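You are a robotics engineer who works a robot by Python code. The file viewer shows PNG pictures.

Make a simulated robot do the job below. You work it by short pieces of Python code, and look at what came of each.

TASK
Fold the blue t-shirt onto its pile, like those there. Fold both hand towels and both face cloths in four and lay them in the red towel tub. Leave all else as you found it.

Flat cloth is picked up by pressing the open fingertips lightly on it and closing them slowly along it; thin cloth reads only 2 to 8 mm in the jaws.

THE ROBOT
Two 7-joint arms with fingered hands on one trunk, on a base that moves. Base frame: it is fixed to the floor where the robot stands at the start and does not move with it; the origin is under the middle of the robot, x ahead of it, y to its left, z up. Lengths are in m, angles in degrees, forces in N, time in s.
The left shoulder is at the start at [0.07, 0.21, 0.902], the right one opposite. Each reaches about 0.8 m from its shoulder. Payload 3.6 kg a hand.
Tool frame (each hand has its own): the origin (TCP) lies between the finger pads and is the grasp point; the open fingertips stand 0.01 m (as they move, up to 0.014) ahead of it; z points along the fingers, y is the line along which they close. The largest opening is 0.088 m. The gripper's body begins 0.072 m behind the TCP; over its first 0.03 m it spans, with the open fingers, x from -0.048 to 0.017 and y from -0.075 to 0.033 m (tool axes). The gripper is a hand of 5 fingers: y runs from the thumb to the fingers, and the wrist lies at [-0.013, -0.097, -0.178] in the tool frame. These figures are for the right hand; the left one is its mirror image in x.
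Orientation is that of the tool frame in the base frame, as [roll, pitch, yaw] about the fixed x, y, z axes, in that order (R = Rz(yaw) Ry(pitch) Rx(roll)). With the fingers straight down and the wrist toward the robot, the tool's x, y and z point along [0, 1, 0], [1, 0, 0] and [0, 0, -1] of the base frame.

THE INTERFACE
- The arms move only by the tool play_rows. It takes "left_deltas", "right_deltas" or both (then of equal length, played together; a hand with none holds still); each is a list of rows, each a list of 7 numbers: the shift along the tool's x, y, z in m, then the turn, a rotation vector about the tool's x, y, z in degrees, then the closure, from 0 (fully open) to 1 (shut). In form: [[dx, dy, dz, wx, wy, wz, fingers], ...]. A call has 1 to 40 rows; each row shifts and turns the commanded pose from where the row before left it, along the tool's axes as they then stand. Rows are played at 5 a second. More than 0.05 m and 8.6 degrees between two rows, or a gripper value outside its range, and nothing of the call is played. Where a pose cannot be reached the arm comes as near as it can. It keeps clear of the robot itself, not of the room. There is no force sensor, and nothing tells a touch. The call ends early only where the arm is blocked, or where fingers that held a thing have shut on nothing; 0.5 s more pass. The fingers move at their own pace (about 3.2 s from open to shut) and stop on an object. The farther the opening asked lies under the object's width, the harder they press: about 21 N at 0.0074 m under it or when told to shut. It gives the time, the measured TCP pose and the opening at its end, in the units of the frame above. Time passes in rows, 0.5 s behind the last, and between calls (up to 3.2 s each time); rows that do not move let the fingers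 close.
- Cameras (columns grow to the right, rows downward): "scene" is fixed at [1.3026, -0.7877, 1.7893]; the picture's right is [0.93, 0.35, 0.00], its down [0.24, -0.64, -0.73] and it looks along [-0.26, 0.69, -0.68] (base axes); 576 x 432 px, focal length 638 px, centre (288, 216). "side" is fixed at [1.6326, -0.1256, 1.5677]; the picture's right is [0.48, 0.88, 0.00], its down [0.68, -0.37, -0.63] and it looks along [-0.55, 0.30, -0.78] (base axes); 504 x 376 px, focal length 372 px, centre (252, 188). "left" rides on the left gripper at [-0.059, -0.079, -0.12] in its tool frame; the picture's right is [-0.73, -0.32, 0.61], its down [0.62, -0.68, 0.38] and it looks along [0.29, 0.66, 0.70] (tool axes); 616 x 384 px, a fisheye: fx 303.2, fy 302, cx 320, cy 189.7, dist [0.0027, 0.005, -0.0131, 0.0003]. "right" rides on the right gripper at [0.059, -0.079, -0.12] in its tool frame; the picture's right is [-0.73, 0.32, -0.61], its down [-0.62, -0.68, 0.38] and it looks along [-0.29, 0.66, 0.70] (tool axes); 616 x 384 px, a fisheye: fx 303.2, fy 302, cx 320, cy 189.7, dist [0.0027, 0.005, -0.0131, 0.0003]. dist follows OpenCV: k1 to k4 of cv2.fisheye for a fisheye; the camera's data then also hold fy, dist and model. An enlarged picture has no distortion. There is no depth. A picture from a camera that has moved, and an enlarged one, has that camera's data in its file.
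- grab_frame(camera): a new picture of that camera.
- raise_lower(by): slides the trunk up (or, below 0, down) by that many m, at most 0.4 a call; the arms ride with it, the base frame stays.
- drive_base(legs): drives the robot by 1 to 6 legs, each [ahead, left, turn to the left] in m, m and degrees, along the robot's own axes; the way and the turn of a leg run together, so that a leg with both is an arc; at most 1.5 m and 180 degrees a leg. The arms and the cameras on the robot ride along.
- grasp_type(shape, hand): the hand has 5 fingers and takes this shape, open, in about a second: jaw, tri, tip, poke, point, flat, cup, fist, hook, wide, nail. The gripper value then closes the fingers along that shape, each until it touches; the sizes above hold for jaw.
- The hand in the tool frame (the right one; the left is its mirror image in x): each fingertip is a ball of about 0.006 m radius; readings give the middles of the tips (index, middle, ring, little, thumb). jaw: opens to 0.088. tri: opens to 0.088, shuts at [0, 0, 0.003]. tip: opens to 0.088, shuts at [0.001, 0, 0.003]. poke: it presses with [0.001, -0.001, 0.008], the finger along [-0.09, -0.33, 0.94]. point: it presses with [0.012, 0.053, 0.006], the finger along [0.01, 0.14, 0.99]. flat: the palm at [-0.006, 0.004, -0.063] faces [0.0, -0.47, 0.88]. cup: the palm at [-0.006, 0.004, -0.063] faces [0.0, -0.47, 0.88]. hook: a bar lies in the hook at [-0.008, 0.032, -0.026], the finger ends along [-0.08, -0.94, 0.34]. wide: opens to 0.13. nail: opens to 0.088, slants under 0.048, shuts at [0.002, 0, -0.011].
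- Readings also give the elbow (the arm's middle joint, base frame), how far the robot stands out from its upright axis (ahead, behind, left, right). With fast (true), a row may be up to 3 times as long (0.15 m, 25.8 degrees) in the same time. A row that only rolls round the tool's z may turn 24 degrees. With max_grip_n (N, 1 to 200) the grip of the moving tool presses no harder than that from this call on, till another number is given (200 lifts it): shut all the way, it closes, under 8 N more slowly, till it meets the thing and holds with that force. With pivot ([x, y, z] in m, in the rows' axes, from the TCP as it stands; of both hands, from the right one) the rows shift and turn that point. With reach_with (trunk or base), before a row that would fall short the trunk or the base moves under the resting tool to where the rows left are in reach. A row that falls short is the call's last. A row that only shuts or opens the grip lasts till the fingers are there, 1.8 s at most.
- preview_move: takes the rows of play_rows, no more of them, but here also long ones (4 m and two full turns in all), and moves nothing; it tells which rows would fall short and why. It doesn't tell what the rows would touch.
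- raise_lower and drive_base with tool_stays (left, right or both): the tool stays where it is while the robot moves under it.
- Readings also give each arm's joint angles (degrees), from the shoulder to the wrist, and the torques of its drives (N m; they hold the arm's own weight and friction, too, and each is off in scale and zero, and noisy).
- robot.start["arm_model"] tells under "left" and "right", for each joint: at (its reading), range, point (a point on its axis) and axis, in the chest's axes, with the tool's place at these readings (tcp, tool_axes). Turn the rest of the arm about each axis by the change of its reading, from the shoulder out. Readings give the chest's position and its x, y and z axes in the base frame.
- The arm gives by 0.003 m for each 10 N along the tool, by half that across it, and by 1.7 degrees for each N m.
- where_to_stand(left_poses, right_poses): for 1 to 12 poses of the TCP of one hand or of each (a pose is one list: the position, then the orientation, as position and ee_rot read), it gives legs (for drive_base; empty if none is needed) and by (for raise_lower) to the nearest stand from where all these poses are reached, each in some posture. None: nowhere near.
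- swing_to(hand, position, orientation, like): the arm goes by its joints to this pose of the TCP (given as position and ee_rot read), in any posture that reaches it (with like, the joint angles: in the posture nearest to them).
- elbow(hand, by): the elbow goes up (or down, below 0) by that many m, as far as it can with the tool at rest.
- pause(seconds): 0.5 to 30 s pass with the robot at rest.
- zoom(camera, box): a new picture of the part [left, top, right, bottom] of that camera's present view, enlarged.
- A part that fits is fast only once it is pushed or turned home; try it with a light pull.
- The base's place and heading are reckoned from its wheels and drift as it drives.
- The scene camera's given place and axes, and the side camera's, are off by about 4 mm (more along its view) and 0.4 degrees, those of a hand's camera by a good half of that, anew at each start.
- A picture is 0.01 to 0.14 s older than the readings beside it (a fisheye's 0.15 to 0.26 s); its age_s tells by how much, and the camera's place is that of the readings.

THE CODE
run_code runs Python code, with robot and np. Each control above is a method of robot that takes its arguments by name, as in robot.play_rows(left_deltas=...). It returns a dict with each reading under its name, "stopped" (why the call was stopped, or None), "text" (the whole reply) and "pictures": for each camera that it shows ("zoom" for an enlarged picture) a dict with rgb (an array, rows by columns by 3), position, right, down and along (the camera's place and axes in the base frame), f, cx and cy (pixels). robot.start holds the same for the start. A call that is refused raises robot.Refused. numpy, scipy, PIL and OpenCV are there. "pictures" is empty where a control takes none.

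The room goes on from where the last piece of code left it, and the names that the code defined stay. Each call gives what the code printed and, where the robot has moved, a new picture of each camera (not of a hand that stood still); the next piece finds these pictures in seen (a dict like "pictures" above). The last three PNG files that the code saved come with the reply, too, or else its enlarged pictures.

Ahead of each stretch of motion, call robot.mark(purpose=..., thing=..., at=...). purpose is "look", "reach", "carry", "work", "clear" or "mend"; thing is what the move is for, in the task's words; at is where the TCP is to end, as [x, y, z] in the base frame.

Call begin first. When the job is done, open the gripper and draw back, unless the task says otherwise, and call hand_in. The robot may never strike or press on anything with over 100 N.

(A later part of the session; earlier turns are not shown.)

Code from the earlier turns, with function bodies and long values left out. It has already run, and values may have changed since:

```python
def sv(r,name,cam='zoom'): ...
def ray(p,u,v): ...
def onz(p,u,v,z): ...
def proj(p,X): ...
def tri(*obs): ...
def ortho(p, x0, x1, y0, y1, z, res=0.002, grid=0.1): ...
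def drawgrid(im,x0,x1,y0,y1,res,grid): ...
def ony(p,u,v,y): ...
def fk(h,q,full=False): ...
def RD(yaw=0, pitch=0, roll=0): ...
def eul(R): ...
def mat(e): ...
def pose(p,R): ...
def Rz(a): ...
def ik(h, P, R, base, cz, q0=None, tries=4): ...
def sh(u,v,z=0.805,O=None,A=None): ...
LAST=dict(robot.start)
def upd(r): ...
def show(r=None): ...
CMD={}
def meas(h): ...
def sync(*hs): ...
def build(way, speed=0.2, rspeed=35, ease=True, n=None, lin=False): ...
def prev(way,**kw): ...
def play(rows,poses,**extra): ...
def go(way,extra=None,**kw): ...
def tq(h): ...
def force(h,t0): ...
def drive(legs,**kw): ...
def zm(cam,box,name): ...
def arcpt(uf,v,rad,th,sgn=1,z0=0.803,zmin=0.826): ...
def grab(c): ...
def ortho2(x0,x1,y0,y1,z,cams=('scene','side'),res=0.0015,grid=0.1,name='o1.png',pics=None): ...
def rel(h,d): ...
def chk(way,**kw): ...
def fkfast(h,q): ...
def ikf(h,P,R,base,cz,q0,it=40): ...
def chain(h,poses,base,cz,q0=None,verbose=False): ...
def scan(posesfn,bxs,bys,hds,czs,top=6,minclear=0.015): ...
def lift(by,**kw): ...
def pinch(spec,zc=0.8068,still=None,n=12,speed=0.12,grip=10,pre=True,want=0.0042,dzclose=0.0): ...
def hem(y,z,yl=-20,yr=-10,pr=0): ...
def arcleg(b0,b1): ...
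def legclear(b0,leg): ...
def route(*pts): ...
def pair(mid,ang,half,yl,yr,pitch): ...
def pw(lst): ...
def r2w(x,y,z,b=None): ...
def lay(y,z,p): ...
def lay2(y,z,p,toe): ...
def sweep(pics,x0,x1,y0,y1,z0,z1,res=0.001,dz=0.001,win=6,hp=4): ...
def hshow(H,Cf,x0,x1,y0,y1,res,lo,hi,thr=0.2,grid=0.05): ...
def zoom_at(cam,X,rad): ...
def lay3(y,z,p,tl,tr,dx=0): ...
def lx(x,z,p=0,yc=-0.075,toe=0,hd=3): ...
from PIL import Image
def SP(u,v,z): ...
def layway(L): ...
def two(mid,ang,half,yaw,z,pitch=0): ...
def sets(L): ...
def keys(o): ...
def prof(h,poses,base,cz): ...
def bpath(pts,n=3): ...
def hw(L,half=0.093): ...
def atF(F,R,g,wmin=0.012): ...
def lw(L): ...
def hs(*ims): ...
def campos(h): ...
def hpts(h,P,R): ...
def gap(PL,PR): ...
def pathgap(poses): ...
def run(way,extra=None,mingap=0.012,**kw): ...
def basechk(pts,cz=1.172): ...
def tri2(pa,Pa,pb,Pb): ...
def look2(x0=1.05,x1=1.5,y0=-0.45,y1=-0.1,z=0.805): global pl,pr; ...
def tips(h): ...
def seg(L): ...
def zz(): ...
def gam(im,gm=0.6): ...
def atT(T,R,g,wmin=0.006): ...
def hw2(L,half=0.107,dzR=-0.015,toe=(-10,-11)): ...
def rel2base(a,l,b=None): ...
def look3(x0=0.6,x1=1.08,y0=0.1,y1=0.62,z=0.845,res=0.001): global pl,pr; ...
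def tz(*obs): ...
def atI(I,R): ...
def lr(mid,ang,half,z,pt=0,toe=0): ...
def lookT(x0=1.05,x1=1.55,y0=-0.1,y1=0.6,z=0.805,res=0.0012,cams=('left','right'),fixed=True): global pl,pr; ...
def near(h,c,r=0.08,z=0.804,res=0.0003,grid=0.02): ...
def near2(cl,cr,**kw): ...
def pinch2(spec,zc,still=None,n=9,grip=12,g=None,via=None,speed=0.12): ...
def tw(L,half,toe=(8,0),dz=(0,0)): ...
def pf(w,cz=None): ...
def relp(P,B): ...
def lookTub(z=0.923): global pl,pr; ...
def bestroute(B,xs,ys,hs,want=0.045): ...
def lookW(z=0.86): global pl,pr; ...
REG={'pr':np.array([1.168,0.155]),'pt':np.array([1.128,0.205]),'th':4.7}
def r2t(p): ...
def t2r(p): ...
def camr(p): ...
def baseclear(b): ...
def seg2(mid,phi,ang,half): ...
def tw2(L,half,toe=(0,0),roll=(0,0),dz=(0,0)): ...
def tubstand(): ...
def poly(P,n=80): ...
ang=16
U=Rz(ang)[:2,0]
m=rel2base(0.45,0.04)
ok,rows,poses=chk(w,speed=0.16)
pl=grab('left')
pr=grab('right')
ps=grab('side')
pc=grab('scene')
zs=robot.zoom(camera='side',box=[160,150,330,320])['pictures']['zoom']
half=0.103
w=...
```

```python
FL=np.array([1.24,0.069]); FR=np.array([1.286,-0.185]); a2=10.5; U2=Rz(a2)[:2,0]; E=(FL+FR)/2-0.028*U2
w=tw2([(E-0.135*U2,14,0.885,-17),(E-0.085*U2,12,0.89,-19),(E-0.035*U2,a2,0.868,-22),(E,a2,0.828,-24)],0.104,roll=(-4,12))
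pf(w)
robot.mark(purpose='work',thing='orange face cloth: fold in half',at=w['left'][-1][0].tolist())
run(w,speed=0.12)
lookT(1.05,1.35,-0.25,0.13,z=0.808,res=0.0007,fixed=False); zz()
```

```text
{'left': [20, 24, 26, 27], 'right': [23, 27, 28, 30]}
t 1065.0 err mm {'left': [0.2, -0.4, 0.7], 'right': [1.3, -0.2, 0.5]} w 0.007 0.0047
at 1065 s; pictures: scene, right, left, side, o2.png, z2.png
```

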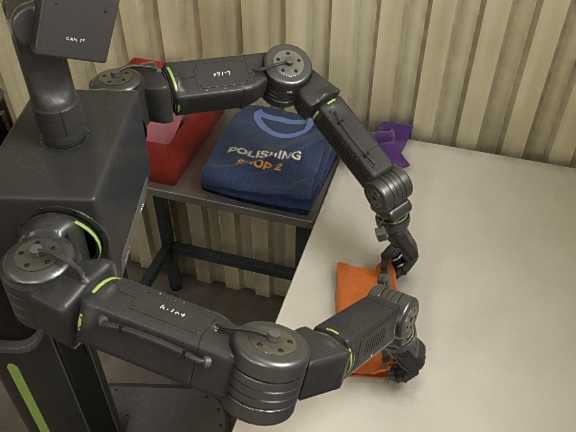

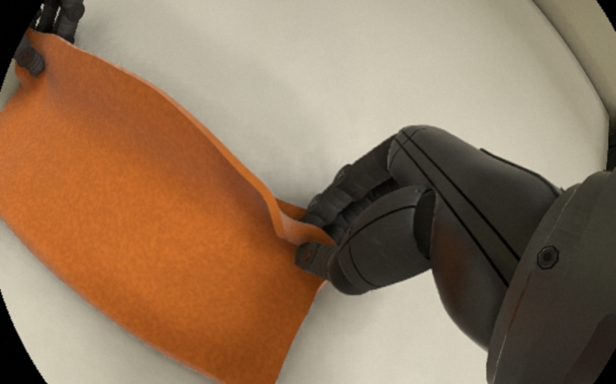

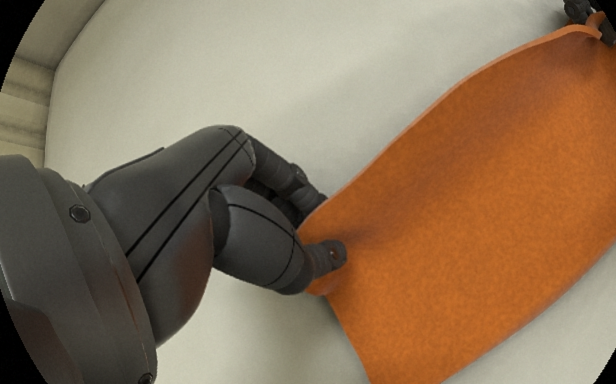

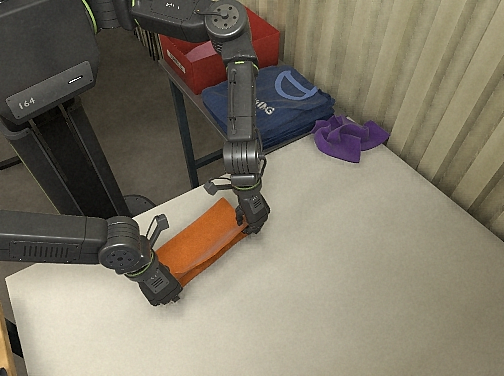

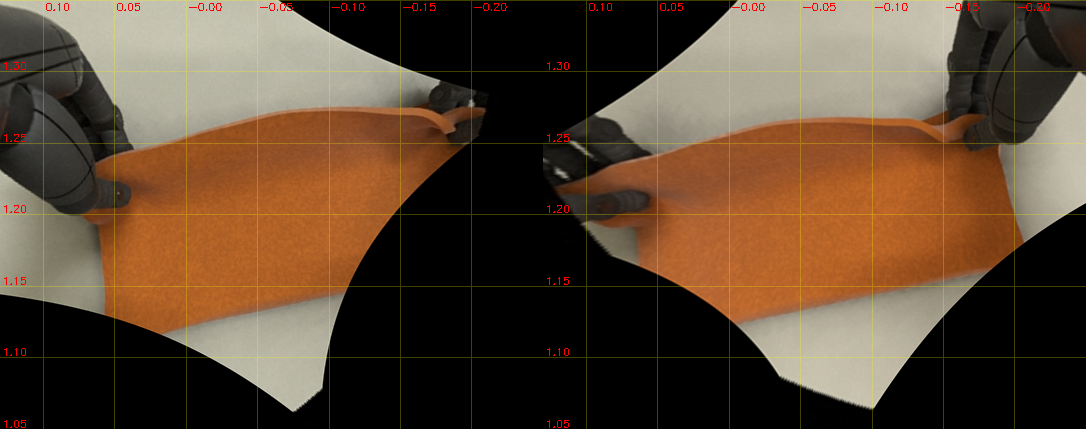

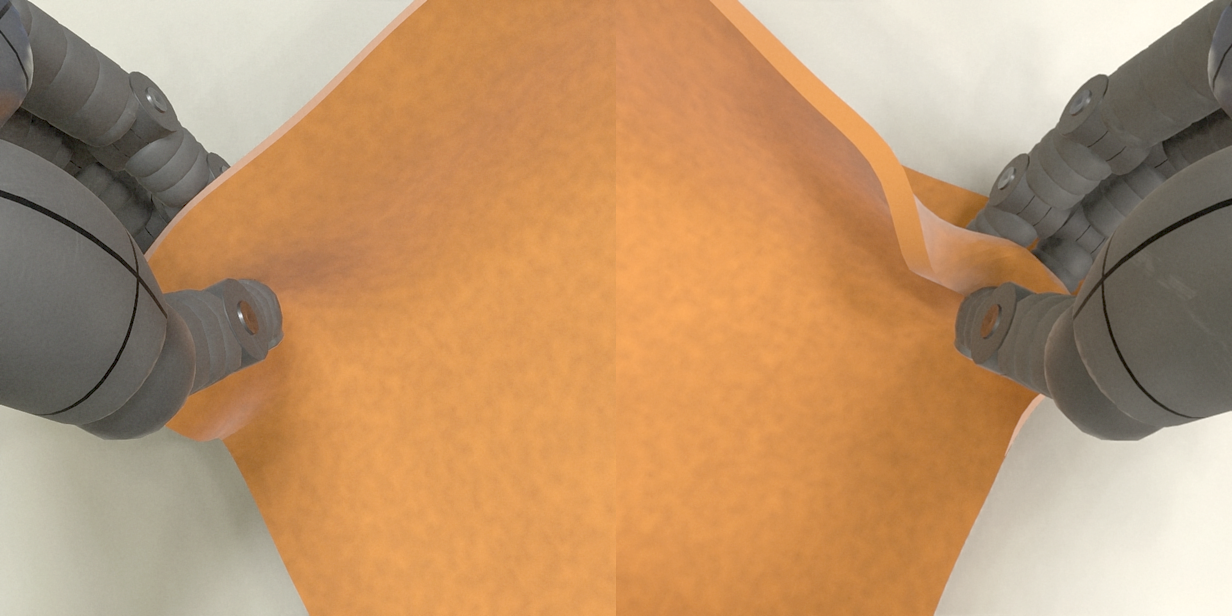

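```python
U3=np.r_[U2,0]; w={}
for h,rl in (('left',-4),('right',12)):
    T=tips(h)[4]; T[2]=0.822
    Ra=RD(a2,-10,rl*0.6); Rb=RD(a2,2,rl*0.3)
    w[h]=[(atT(T,Ra,0.74),Ra,0.74),(atT(T+0.014*U3+[0,0,-0.002],Rb,0.6),Rb,0.6),(atT(T+0.024*U3+[0,0,0.05],Rb,0.55),Rb,0.55)]
w['left'].append((np.array([1.205,-0.03,0.93]),RD(-45,0),0.45))
w['right'].append((np.r_[rel2base(0.48,-0.26),0.98],RD(a2,8),0.45))
pf(w)
robot.mark(purpose='clear',thing='orange face cloth',at=w['left'][-1][0].tolist())
run(w,speed=0.15)
lookT(1.05,1.35,-0.25,0.13,z=0.808,res=0.0007)
```

```text
{'left': [31, 32, 30, 42], 'right': [30, 24, 27, 12]}
t 1070.2 err mm {'left': [0.6, 0.3, 0.7], 'right': [1.4, 0.1, -0.0]} w 0.0464 0.0472
at 1070 s; pictures: scene, right, left, side, o2.png, o1.png
```

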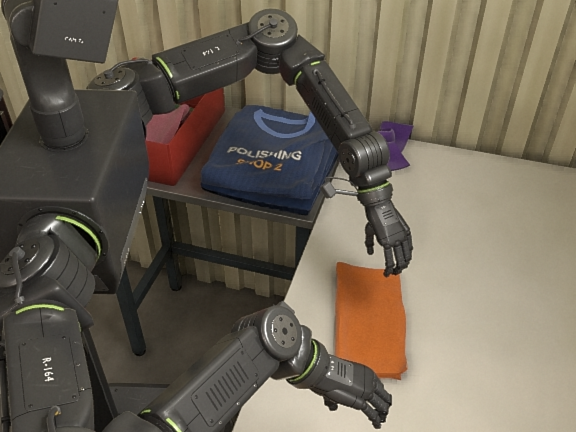

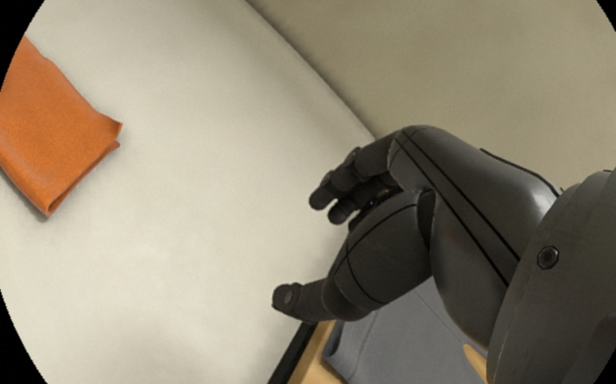

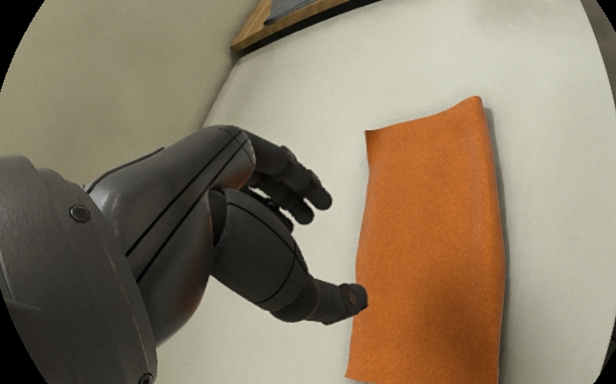

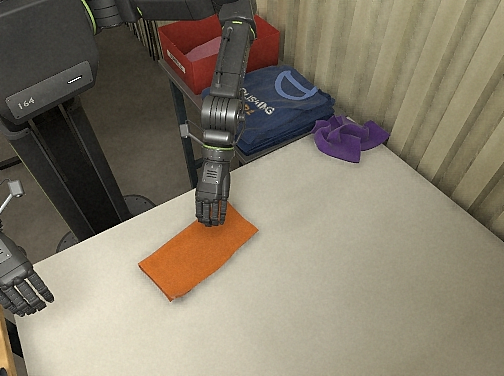

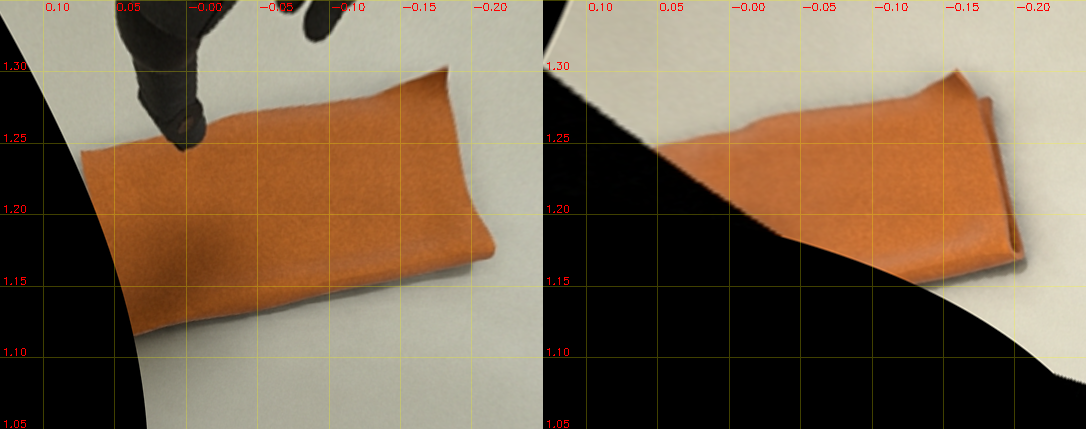

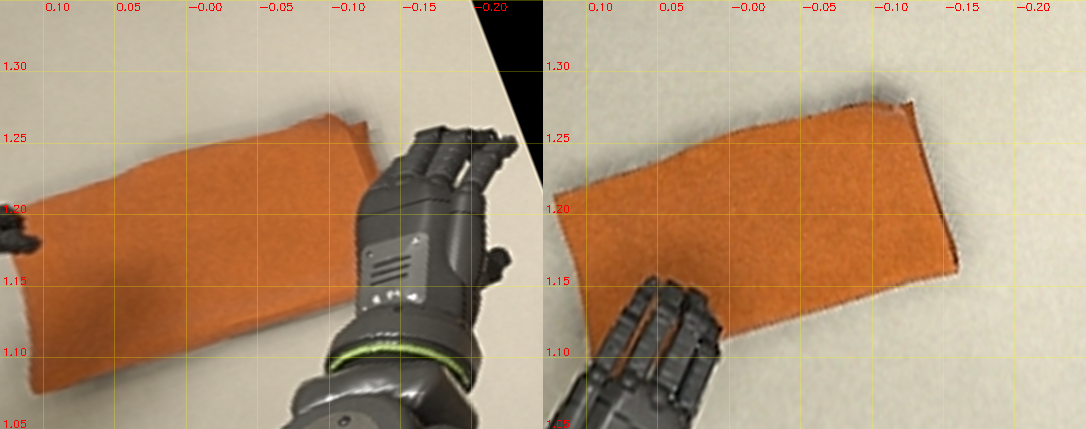

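```python
R=RD(-79.5,0); xy=np.array([1.201,-0.065])-0.004*U2+0.003*R[:2,1]
robot.mark(purpose='reach',thing='orange face cloth: middle of the strip',at=[*xy,0.8095])
pinch2({'left':(xy,R)},0.8095,n=11,grip=12,g=0.36)
lookT(1.05,1.35,-0.25,0.13,z=0.808,res=0.0007); zl=robot.zoom(camera='left',box=[220,110,480,370])['pictures']['zoom']; Image.fromarray(gam(zl['rgb'])).save('a.png')
```

```text
t 1072.8 err mm {'left': [0.2, 0.9, 0.0]} w 0.0538 0.0472
t 1073.9 err mm {'left': [0.5, -0.0, 4.8]} w 0.0538 0.0472
press {'left': array([-1.3,  0.3,  9.2])}
t 1077.3 err mm {'left': [1.2, -0.6, 4.7]} w 0.016 0.0472
closed {'left': array([ 0.6, -1.4,  8.3])}
left [1.1988, -0.0693, 0.8142] [[-0.0044, 0.0126, 0.0028], [0.009, 0.0146, 0.0024], [0.0242, 0.0099, 0.0005], [0.0366, 0.0109, -0.0102], [-0.0011, -0.008, 0.001]]
at 1077 s; pictures: scene, left, side, o2.png, o1.png, a.png
```

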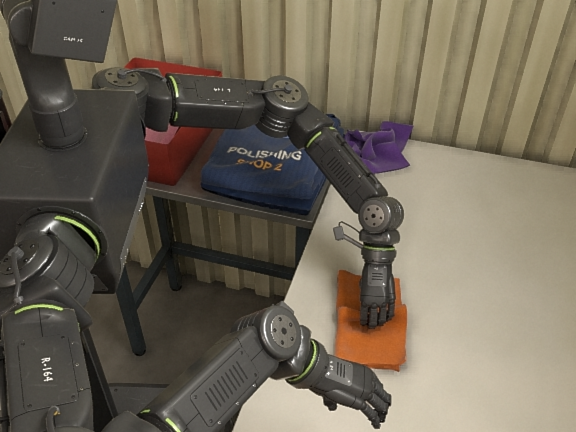

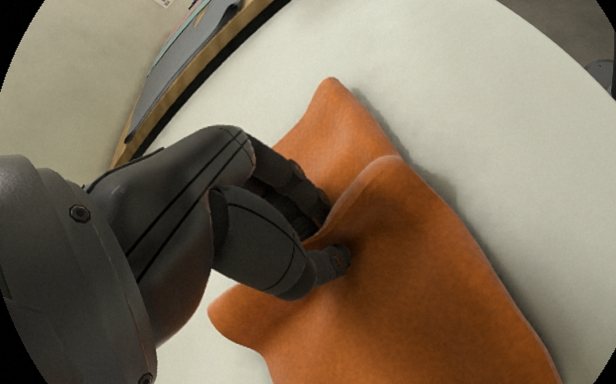

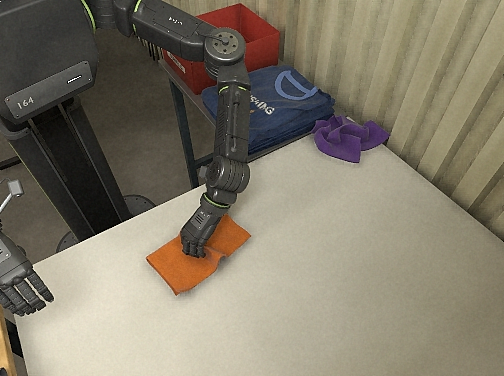

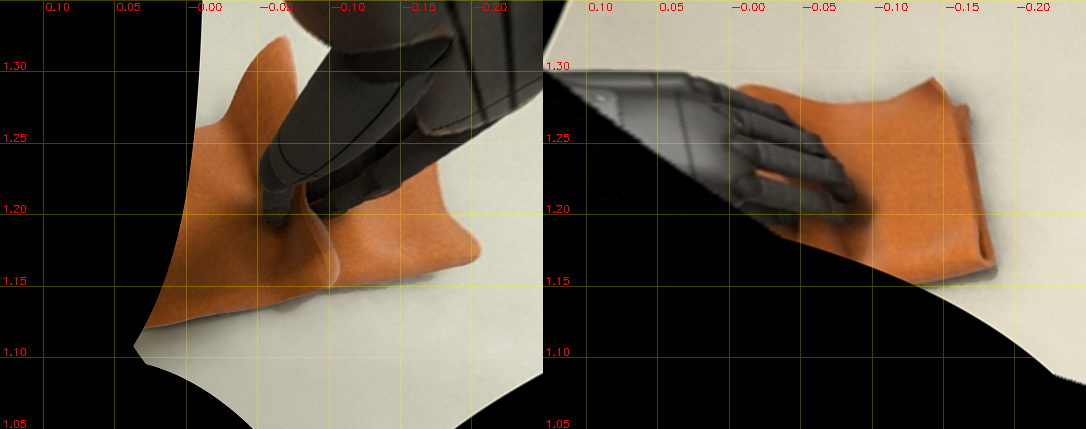

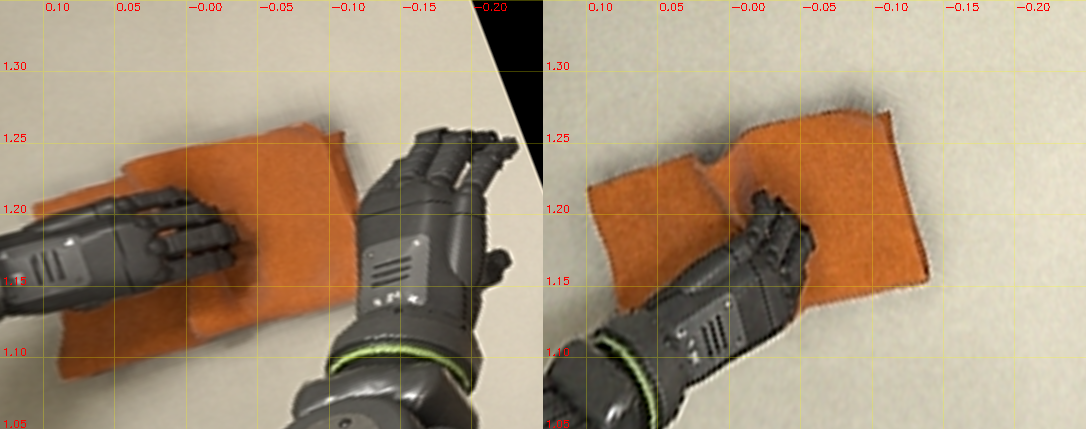

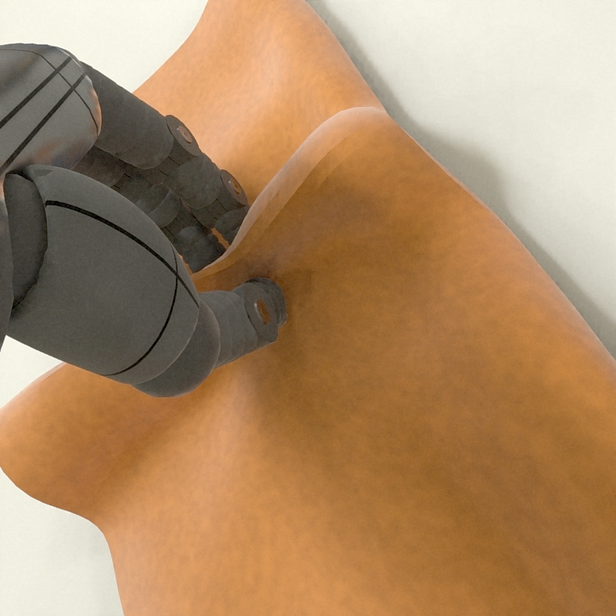

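```python
b=LAST['robot x, y, heading']; p0=CMD['left'][0]
w={'left':[(p0+[0,0,0.06],None,None),(p0+[-0.02,0.01,0.17],RD(-62,0),None),(np.r_[rel2base(0.43,0.145),1.08],RD(b[2],0),None)],
   'right':[(CMD['right'][0]+[0,0,0.015],None,None),(CMD['right'][0]+[-0.01,0.015,0.05],RD(16,10),None),(np.r_[rel2base(0.45,-0.15),1.08],RD(b[2]+10,14),None)]}
pf(w)
robot.mark(purpose='carry',thing='orange face cloth',at=w['left'][-1][0].tolist())
run(w,speed=0.15)
zr=robot.zoom(camera='right',box=[0,60,240,300])['pictures']['zoom']; Image.fromarray(gam(zr['rgb'])).save('a.png')
u_,v_=proj(camr(grab('side')),meas('left')[0]+[0,0,-0.05]); zs=robot.zoom(camera='side',box=[int(u_-60),int(v_-45),int(u_+60),int(v_+45)])['pictures']['zoom']; Image.fromarray(zs['rgb']).save('b.png')
u_,v_=proj(camr(grab('scene')),meas('left')[0]+[0,0,-0.05]); zc=robot.zoom(camera='scene',box=[int(u_-80),int(v_-60),int(u_+80),int(v_+60)])['pictures']['zoom']; Image.fromarray(zc['rgb']).save('c.png')
```

```text
{'left': [31, 35, 8], 'right': [11, 9, 3]}
t 1082.1 err mm {'left': [-0.0, 1.2, -0.2], 'right': [0.5, 0.1, 0.3]} w 0.0082 0.0472
at 1083 s; pictures: scene, right, left, side, a.png, b.png, c.png
```

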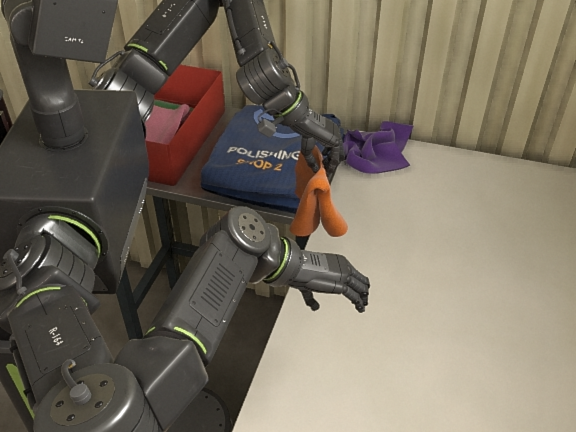

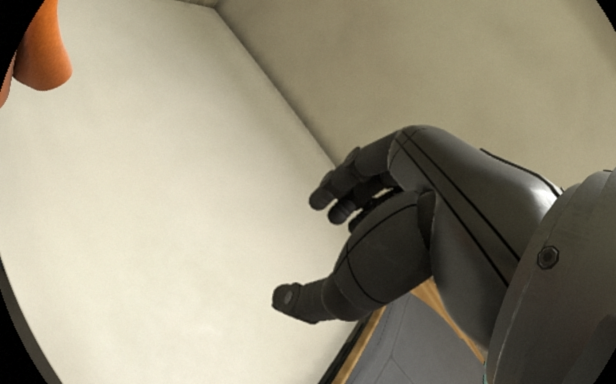

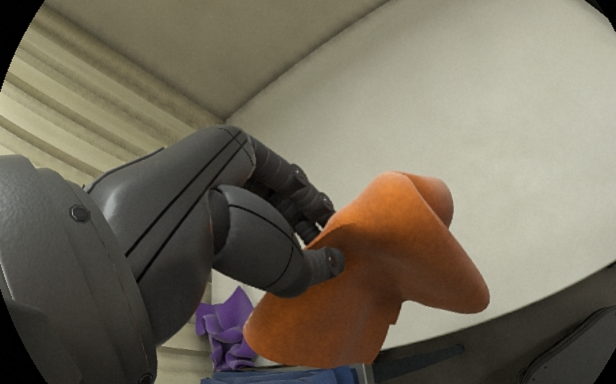

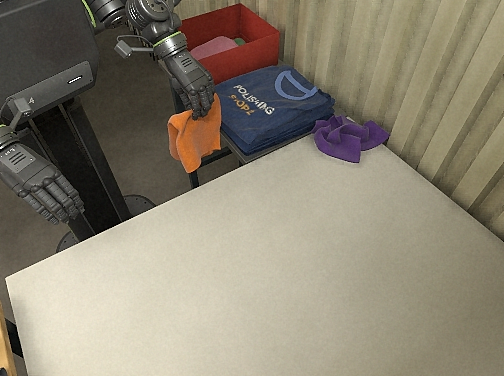

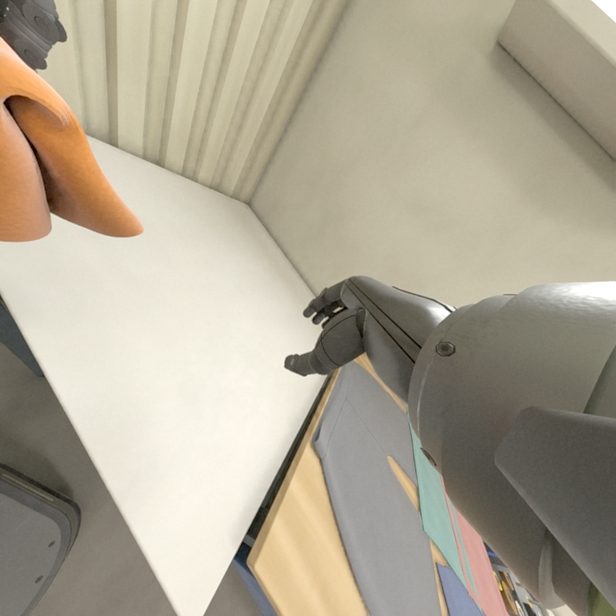

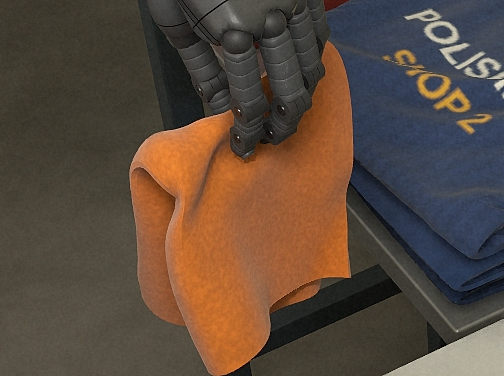

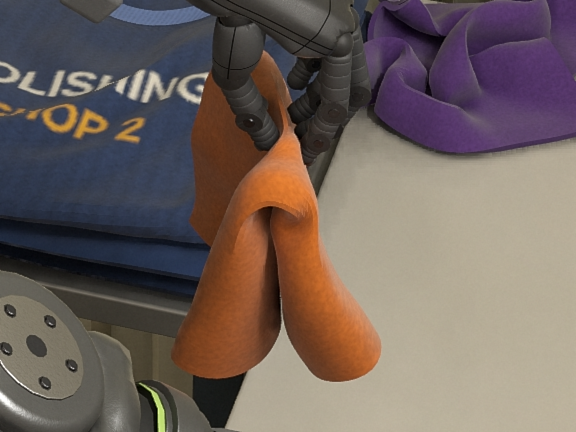

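```python
B=tubstand(); print(B); legs=route(B); print(REG); show()
```

```text
[0.6946938446298152, -0.2891185745016517, 91.60000000000001]
leg [-0.053 -0.042 77.6  ] clear 0.064
{'pr': array([1.168, 0.155]), 'pt': array([1.128, 0.205]), 'th': 4.7}
left [1.0756, 0.0197, 1.0798] [179.8, 0.3, 104.0] w 0.0082 q [135.6, 50.1, -119.8, 136.0, 76.4, -69.8, 87.1] elb [0.815, 0.246, 1.316]
right [1.1669, -0.2628, 1.0803] [166.1, 0.2, 113.8] w 0.0472 q [123.7, 59.6, -111.9, 141.3, -124.6, 67.8, -98.5] elb [1.022, -0.62, 1.262]
base [0.6935, -0.2262, 14.0] chest [0.6958, -0.2257, 1.1717] t 1082.1 stopped None
at 1083 s; pictures: none, as the robot has not moved
```

```python
robot.mark(purpose='carry',thing='orange face cloth to the red tub',at=[*rel2base(0.43,0.145,B),1.08])
drive(legs); lookTub(0.838); show()
```

```text
drive -> [0.6931, -0.2903, 93.0] t 1086.7 stopped None w 0.0059 0.0472
left [0.5267, 0.133, 1.0793] [179.8, 0.3, -177.2] w 0.0059 q [135.5, 50.1, -119.8, 136.0, 76.3, -69.8, 87.2] elb [0.254, -0.079, 1.316]
right [0.8214, 0.1685, 1.0797] [166.1, 0.2, -167.3] w 0.0472 q [123.6, 59.6, -112.0, 141.2, -124.7, 67.7, -98.5] elb [1.144, -0.043, 1.262]
base [0.6931, -0.2903, 93.0] chest [0.6938, -0.2869, 1.1717] t 1086.7 stopped None
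at 1087 s; pictures: scene, right, left, side, o2.png, o1.png
```

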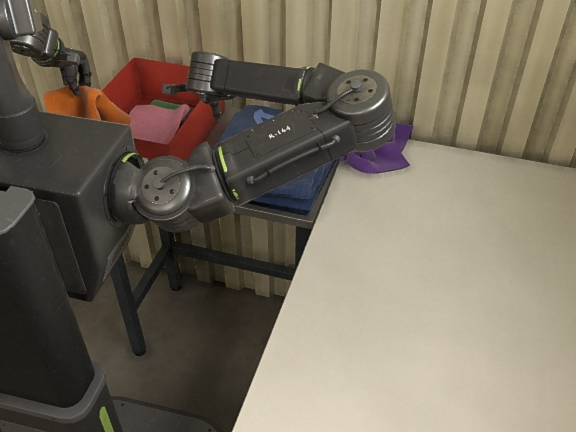

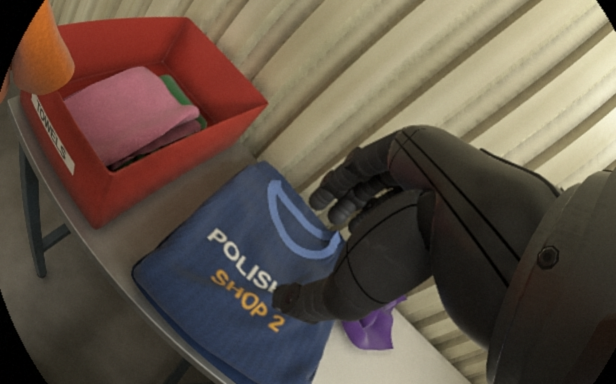

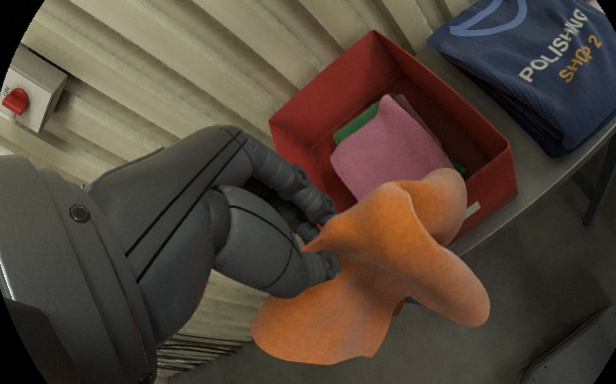

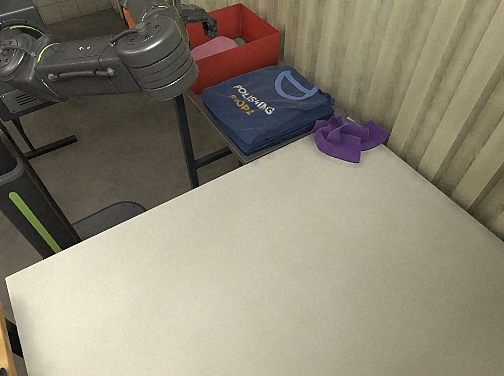

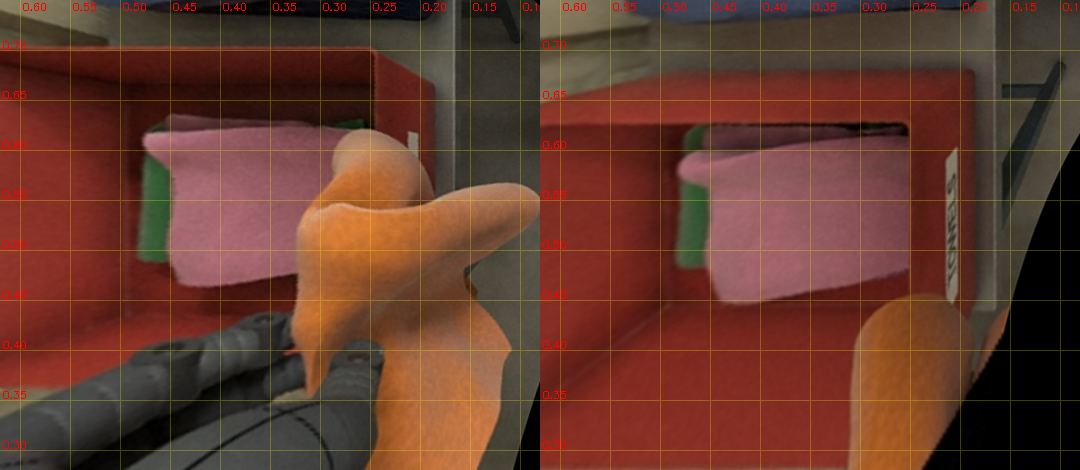

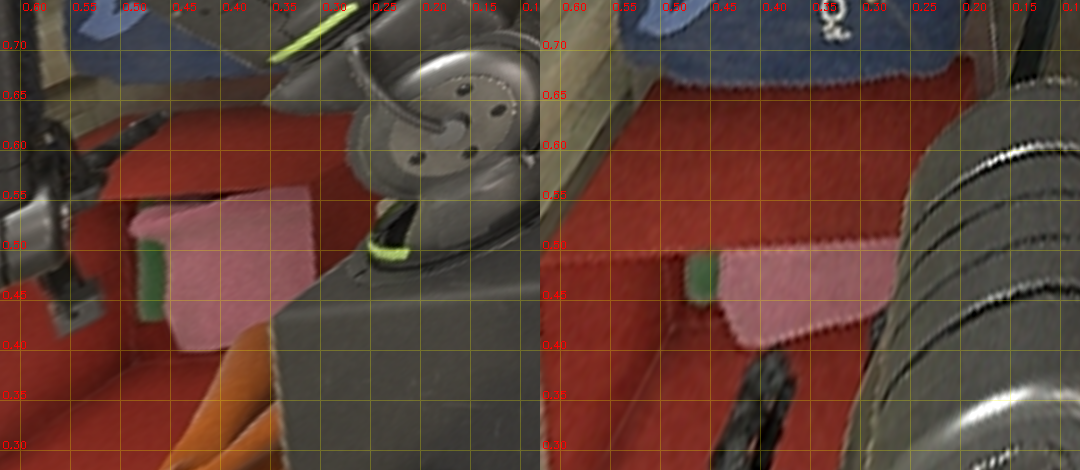

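```python
for n,a,c in [('FL',(270,122),(188,17)),('FR',(374,30),(268,104)),('NR',(509,146),(108,176)),('tube',(386,97),(198,111))]:
    print(n,tz((pl,*a),(pr,*c)))
zl=robot.zoom(camera='left',box=[220,100,510,380])['pictures']['zoom']; Image.fromarray(gam(zl['rgb'])).save('a.png')
zc=robot.zoom(camera='scene',box=[20,50,200,185])['pictures']['zoom']; Image.fromarray(zc['rgb']).save('b.png')
zr=robot.zoom(camera='right',box=[10,10,250,230])['pictures']['zoom']; Image.fromarray(gam(zr['rgb'])).save('c.png')
print(tips('left'))
```

```text
FL (array([0.4262, 0.5128, 0.9355]), [0.0026, 0.0026])
FR (array([0.671 , 0.5189, 0.9323]), [0.0001, 0.0001])
NR (array([0.6705, 0.1959, 0.9303]), [0.0022, 0.0022])
tube (array([0.6089, 0.4284, 0.8763]), [0.0006, 0.0006])
[[0.5324 0.1421 1.0752]
 [0.5172 0.1439 1.0769]
 [0.5034 0.1386 1.0773]
 [0.4905 0.1364 1.0895]
 [0.5216 0.1249 1.0782]]
at 1087 s; pictures: a.png, b.png, c.png
```

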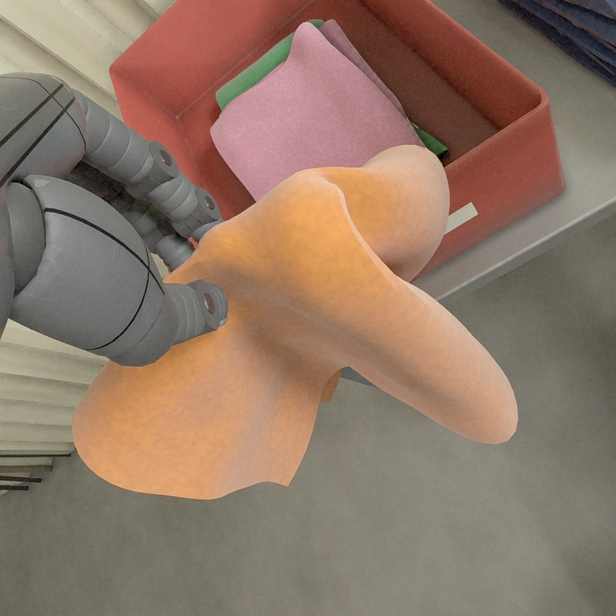

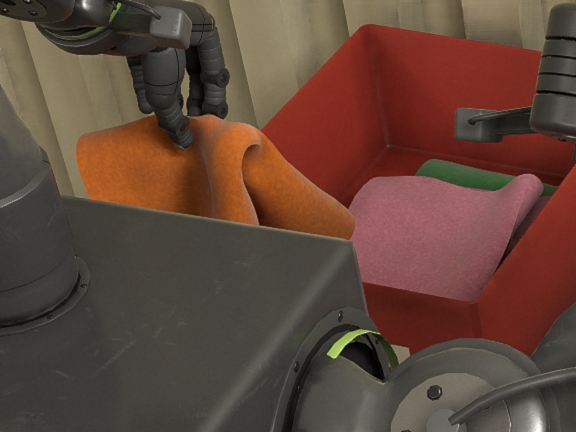

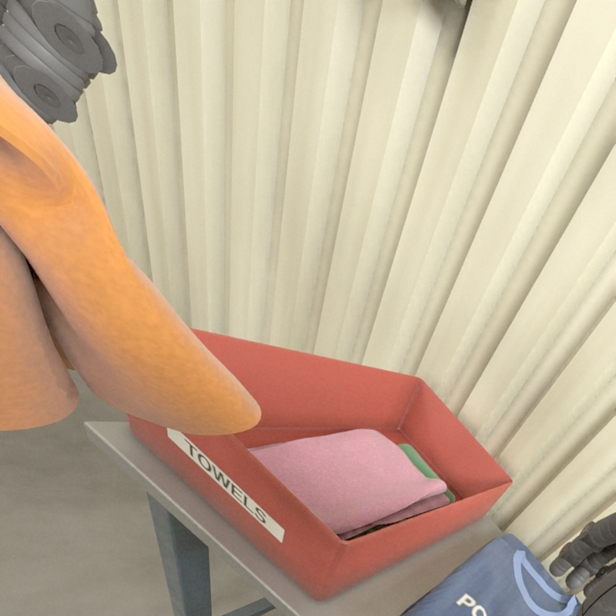

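```python
print(tz((zr,255,418),(zl,435,165)), tz((zr,255,418),(camr(zc),352,228)))
print(tz((zr,60,420),(zl,505,430)))
print(tz((zl,76,430),(camr(zc),80,140)), tz((zl,335,185),(camr(zc),255,140)))
print(proj(camr(zc),tips('left')))
zs=robot.zoom(camera='side',box=[170,0,290,90])['pictures']['zoom']; Image.fromarray(zs['rgb']).save('b.png')
z2=robot.zoom(camera='left',box=[300,270,440,384])['pictures']['zoom']; Image.fromarray(gam(z2['rgb'])).save('a.png')
z3=robot.zoom(camera='right',box=[0,0,110,110])['pictures']['zoom']; Image.fromarray(gam(z3['rgb'])).save('c.png')
```

```text
(array([0.6054, 0.1673, 1.0037]), [0.004, 0.004]) (array([0.6061, 0.1714, 1.    ]), [0.0044, 0.0044])
(array([0.5695, 0.0946, 0.9697]), [0.0203, 0.0203])
(array([0.453 , 0.1175, 1.0713]), [0.0007, 0.0007]) (array([0.576 , 0.1314, 1.0838]), [0.0002, 0.0002])
[[205.7134 132.7181]
 [185.709  125.5952]
 [162.5621 126.0998]
 [138.7696 108.5933]
 [176.3798 139.9217]]
at 1087 s; pictures: b.png, a.png, c.png
```

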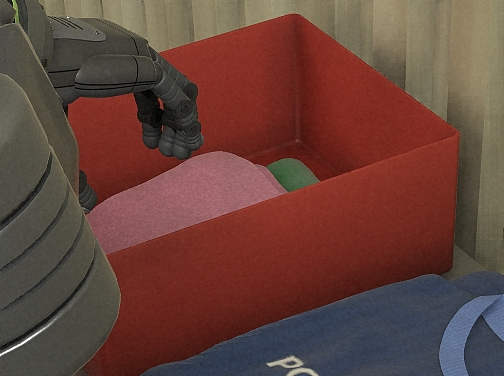

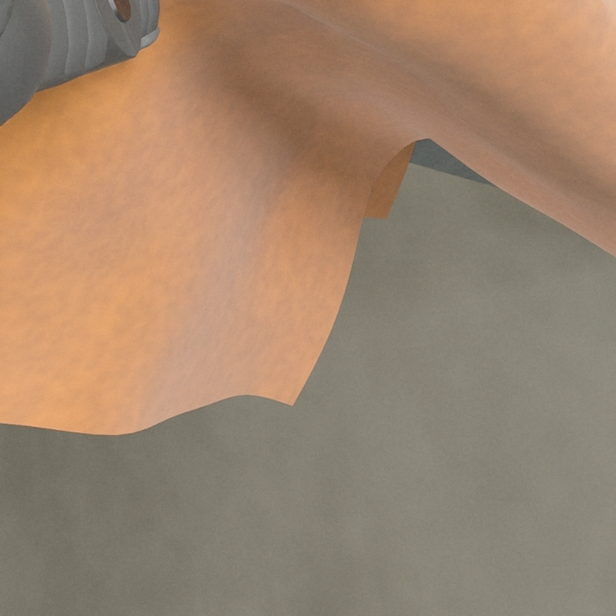

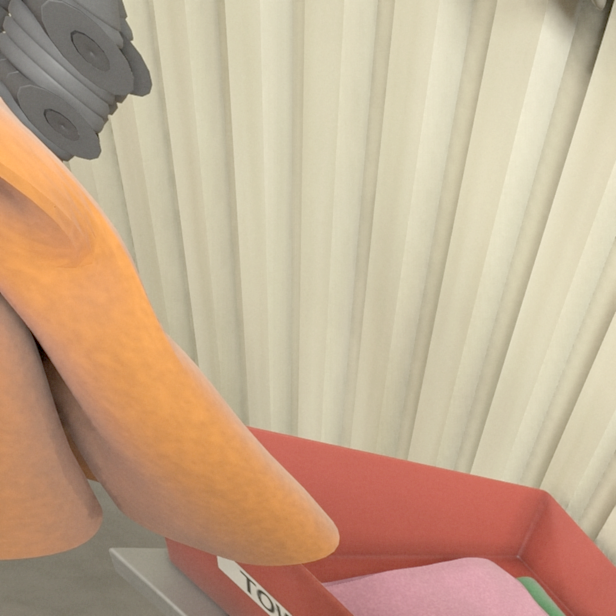

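```python
w={'left':[(np.array([0.535,0.21,1.10]),RD(92,-3),None),(np.array([0.538,0.31,1.07]),RD(91,-6),None)]}
pf(w)
robot.mark(purpose='carry',thing='orange face cloth into the red tub',at=[0.538,0.31,1.07])
run(w,speed=0.12)
def viewL(dz=-0.06):
    global zl,zc,zr,zs
    X=meas('left')[0]+[0,0,dz]
    zl=robot.zoom(camera='left',box=[220,100,510,380])['pictures']['zoom']
    u_,v_=proj(grab('right'),X); u_=np.clip(u_,90,520); v_=np.clip(v_,90,290); zr=robot.zoom(camera='right',box=[int(u_-90),int(v_-90),int(u_+90),int(v_+90)])['pictures']['zoom']
    Image.fromarray(np.hstack([gam(zl['rgb']),gam(zr['rgb'])])).save('a.png')
    u_,v_=proj(camr(grab('scene')),X); u_=max(u_,80); v_=max(v_,60); zc=robot.zoom(camera='scene',box=[int(u_-80),int(v_-60),int(u_+80),int(v_+60)])['pictures']['zoom']; Image.fromarray(zc['rgb']).save('b.png')
    u_,v_=proj(camr(grab('side')),X); v_=max(v_,45); zs=robot.zoom(camera='side',box=[int(u_-60),int(v_-45),int(u_+60),int(v_+45)])['pictures']['zoom']; Image.fromarray(zs['rgb']).save('c.png')
viewL()
```

```text
{'left': [18, 22]}
t 1090.4 err mm {'left': [-0.7, 0.0, 0.6]} w 0.0059 0.0472
at 1091 s; pictures: scene, left, side, a.png, b.png, c.png
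```

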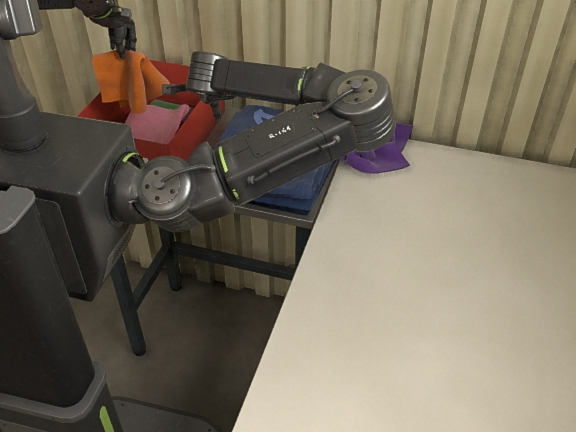

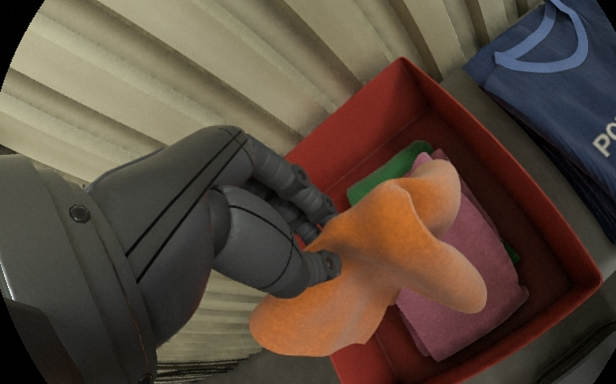

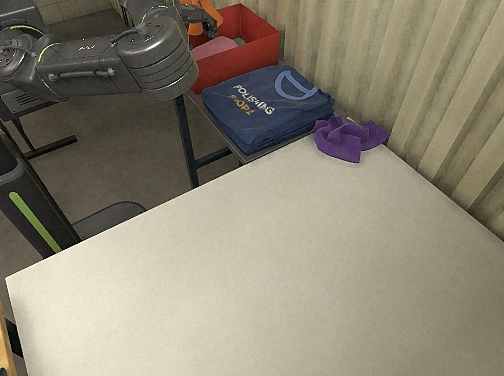

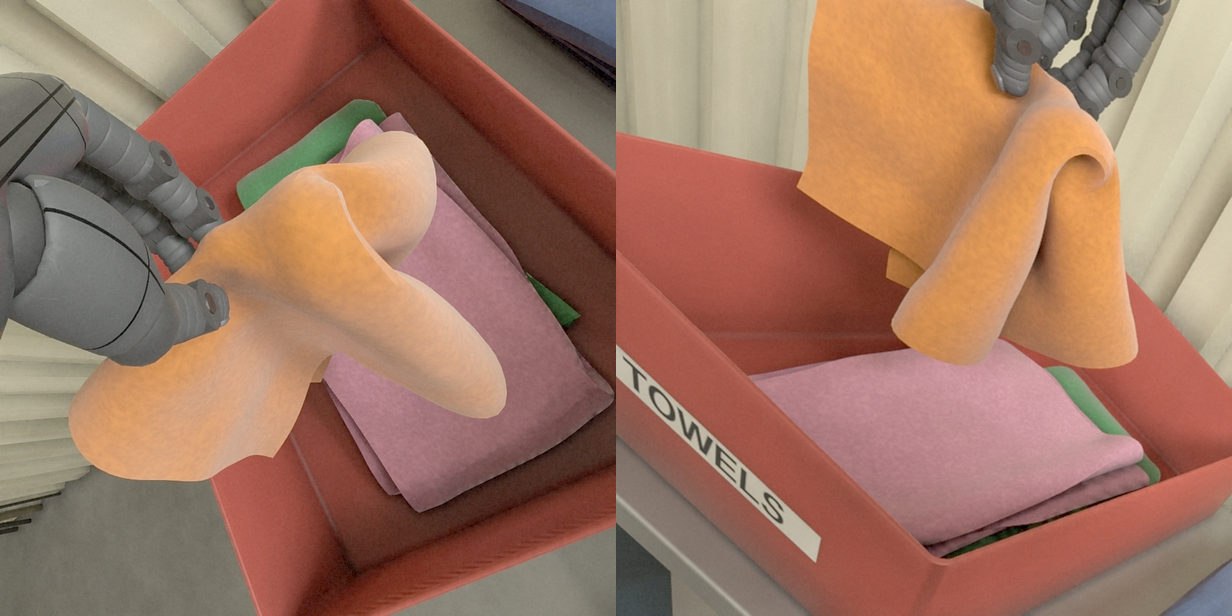

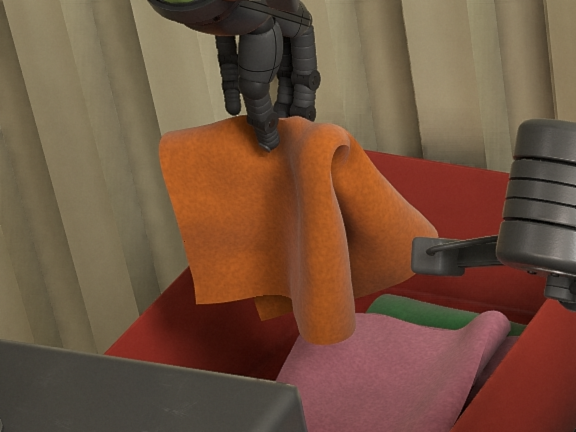

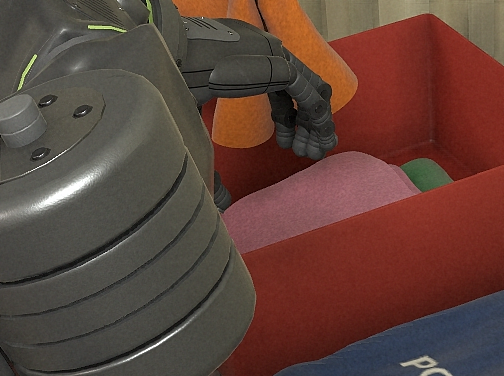

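```python
print('outer',tz((zr,181,187),(zl,273,457)),tz((zr,181,187),(zl,273,457),(camr(zc),197,303)))
print('inner',tz((zr,271,277),(zl,322,382)),tz((zr,271,277),(zl,322,382),(camr(zc),262,320)))
print('near tube',tz((zr,290,345),(zl,495,415)),tz((zr,330,360),(camr(zc),335,342)))
print('far tube',tz((zr,520,355),(zl,420,140)))
print('pink NL',tz((zl,414,511),(zr,130,385)), onz(zl,414,511,0.84),onz(zl,612,398,0.835))
print(meas('left')[0])
z3=robot.zoom(camera='right',box=[30,0,200,140])['pictures']['zoom']; Image.fromarray(gam(z3['rgb'])).save('c.png')
```

```text
outer (array([0.4741, 0.2683, 0.9588]), [0.0015, 0.0015]) (array([0.4788, 0.2677, 0.9621]), [0.0037, 0.002, 0.0038])
inner (array([0.5079, 0.2888, 0.9403]), [0.0014, 0.0014]) (array([0.511 , 0.2887, 0.9419]), [0.0033, 0.0016, 0.004])
near tube (array([0.5729, 0.2456, 0.9596]), [0.0011, 0.0011]) (array([0.5869, 0.2557, 0.9608]), [0.0015, 0.0015])
far tube (array([0.6173, 0.3413, 0.9942]), [0.0002, 0.0002])
pink NL (array([0.5009, 0.2271, 0.8654]), [0.0074, 0.0074]) [0.4871 0.2204 0.84  ] [0.6142 0.2281 0.835 ]
[0.5373 0.31   1.0706]
at 1091 s; pictures: c.png
```

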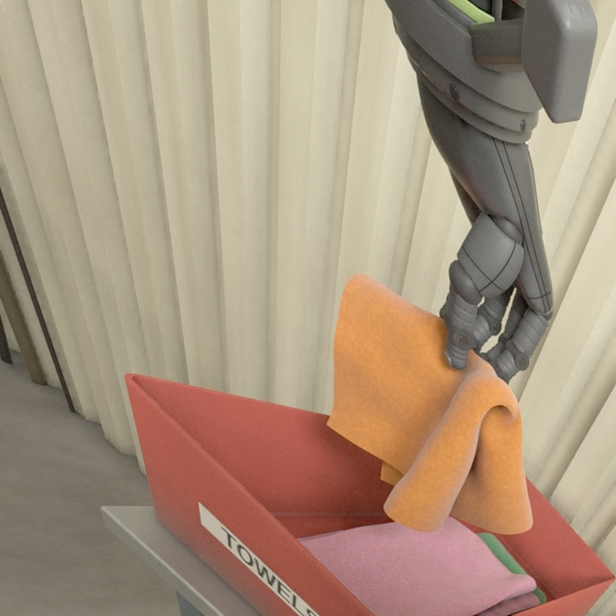

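```python
for yw in (91,75,60,45):
    for rl in (-30,-45,-60):
        print(yw,rl,prof('left',[(np.array([0.51,0.32,1.06]),RD(yw,-6,rl)),(np.array([0.49,0.30,0.98]),RD(yw,-10,rl)),(np.array([0.52,0.35,0.92]),RD((yw+91)/2,-18,rl/2)),(np.array([0.55,0.39,0.865]),RD(91,-24,0))],LAST['robot x, y, heading'],1.17))
```

```text
91 -30 [33, 37, 27, -9]
91 -45 [40, 43, 30, -9]
91 -60 [43, 42, 31, -9]
75 -30 [28, 31, 27, -9]
75 -45 [26, 28, 27, -9]
75 -60 [24, 24, 27, -9]
60 -30 [17, 21, 25, -9]
60 -45 [10, 13, 24, -9]
60 -60 [3, 4, 23, -9]
45 -30 [4, 9, 22, -9]
45 -45 [-47, -23, 20, -9]
45 -60 [-71, -63, 15, -9]
at 1091 s; pictures: none, as the robot has not moved
```

```python
b=LAST['robot x, y, heading']
for cz in (1.17,1.13,1.09,1.05):
    for pt in (-24,-16,-8):
        print(cz,pt,prof('left',[(np.array([0.51,0.32,1.04]),RD(75,-6,-50)),(np.array([0.49,0.30,0.98]),RD(70,-10,-40)),(np.array([0.52,0.35,0.92]),RD(80,pt,-20)),(np.array([0.55,0.39,0.865]),RD(91,pt,0)),(np.array([0.55,0.41,0.865]),RD(91,pt+10,0))],b,cz))
```

```text
1.17 -24 [27, 24, 19, -10, -2]
1.17 -16 [27, 24, 28, 11, 21]
1.17 -8 [27, 24, 37, 30, 34]
1.13 -24 [24, 22, 16, -7, 0]
1.13 -16 [24, 22, 26, 17, 26]
1.13 -8 [24, 22, 34, 29, 35]
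1.09 -24 [22, 20, 13, -5, 6]
1.09 -16 [22, 20, 23, 20, 28]
1.09 -8 [22, 20, 32, 27, 32]
1.05 -24 [19, 17, 10, -4, 7]
1.05 -16 [19, 17, 20, 17, 26]
1.05 -8 [19, 17, 29, 25, 30]
at 1091 s; pictures: none, as the robot has not moved
```

```python
w={'left':[(np.array([0.515,0.32,1.06]),RD(78,-6,-55),None)]}
robot.mark(purpose='mend',thing='orange face cloth: let the sagged inner layer hang back in line',at=[0.515,0.32,1.06])
run(w,speed=0.12,rspeed=40); viewL()
```

```text
t 1093.5 err mm {'left': [-0.1, -0.3, 0.5]} w 0.0059 0.0472
at 1094 s; pictures: scene, left, side, a.png, b.png, c.png
```

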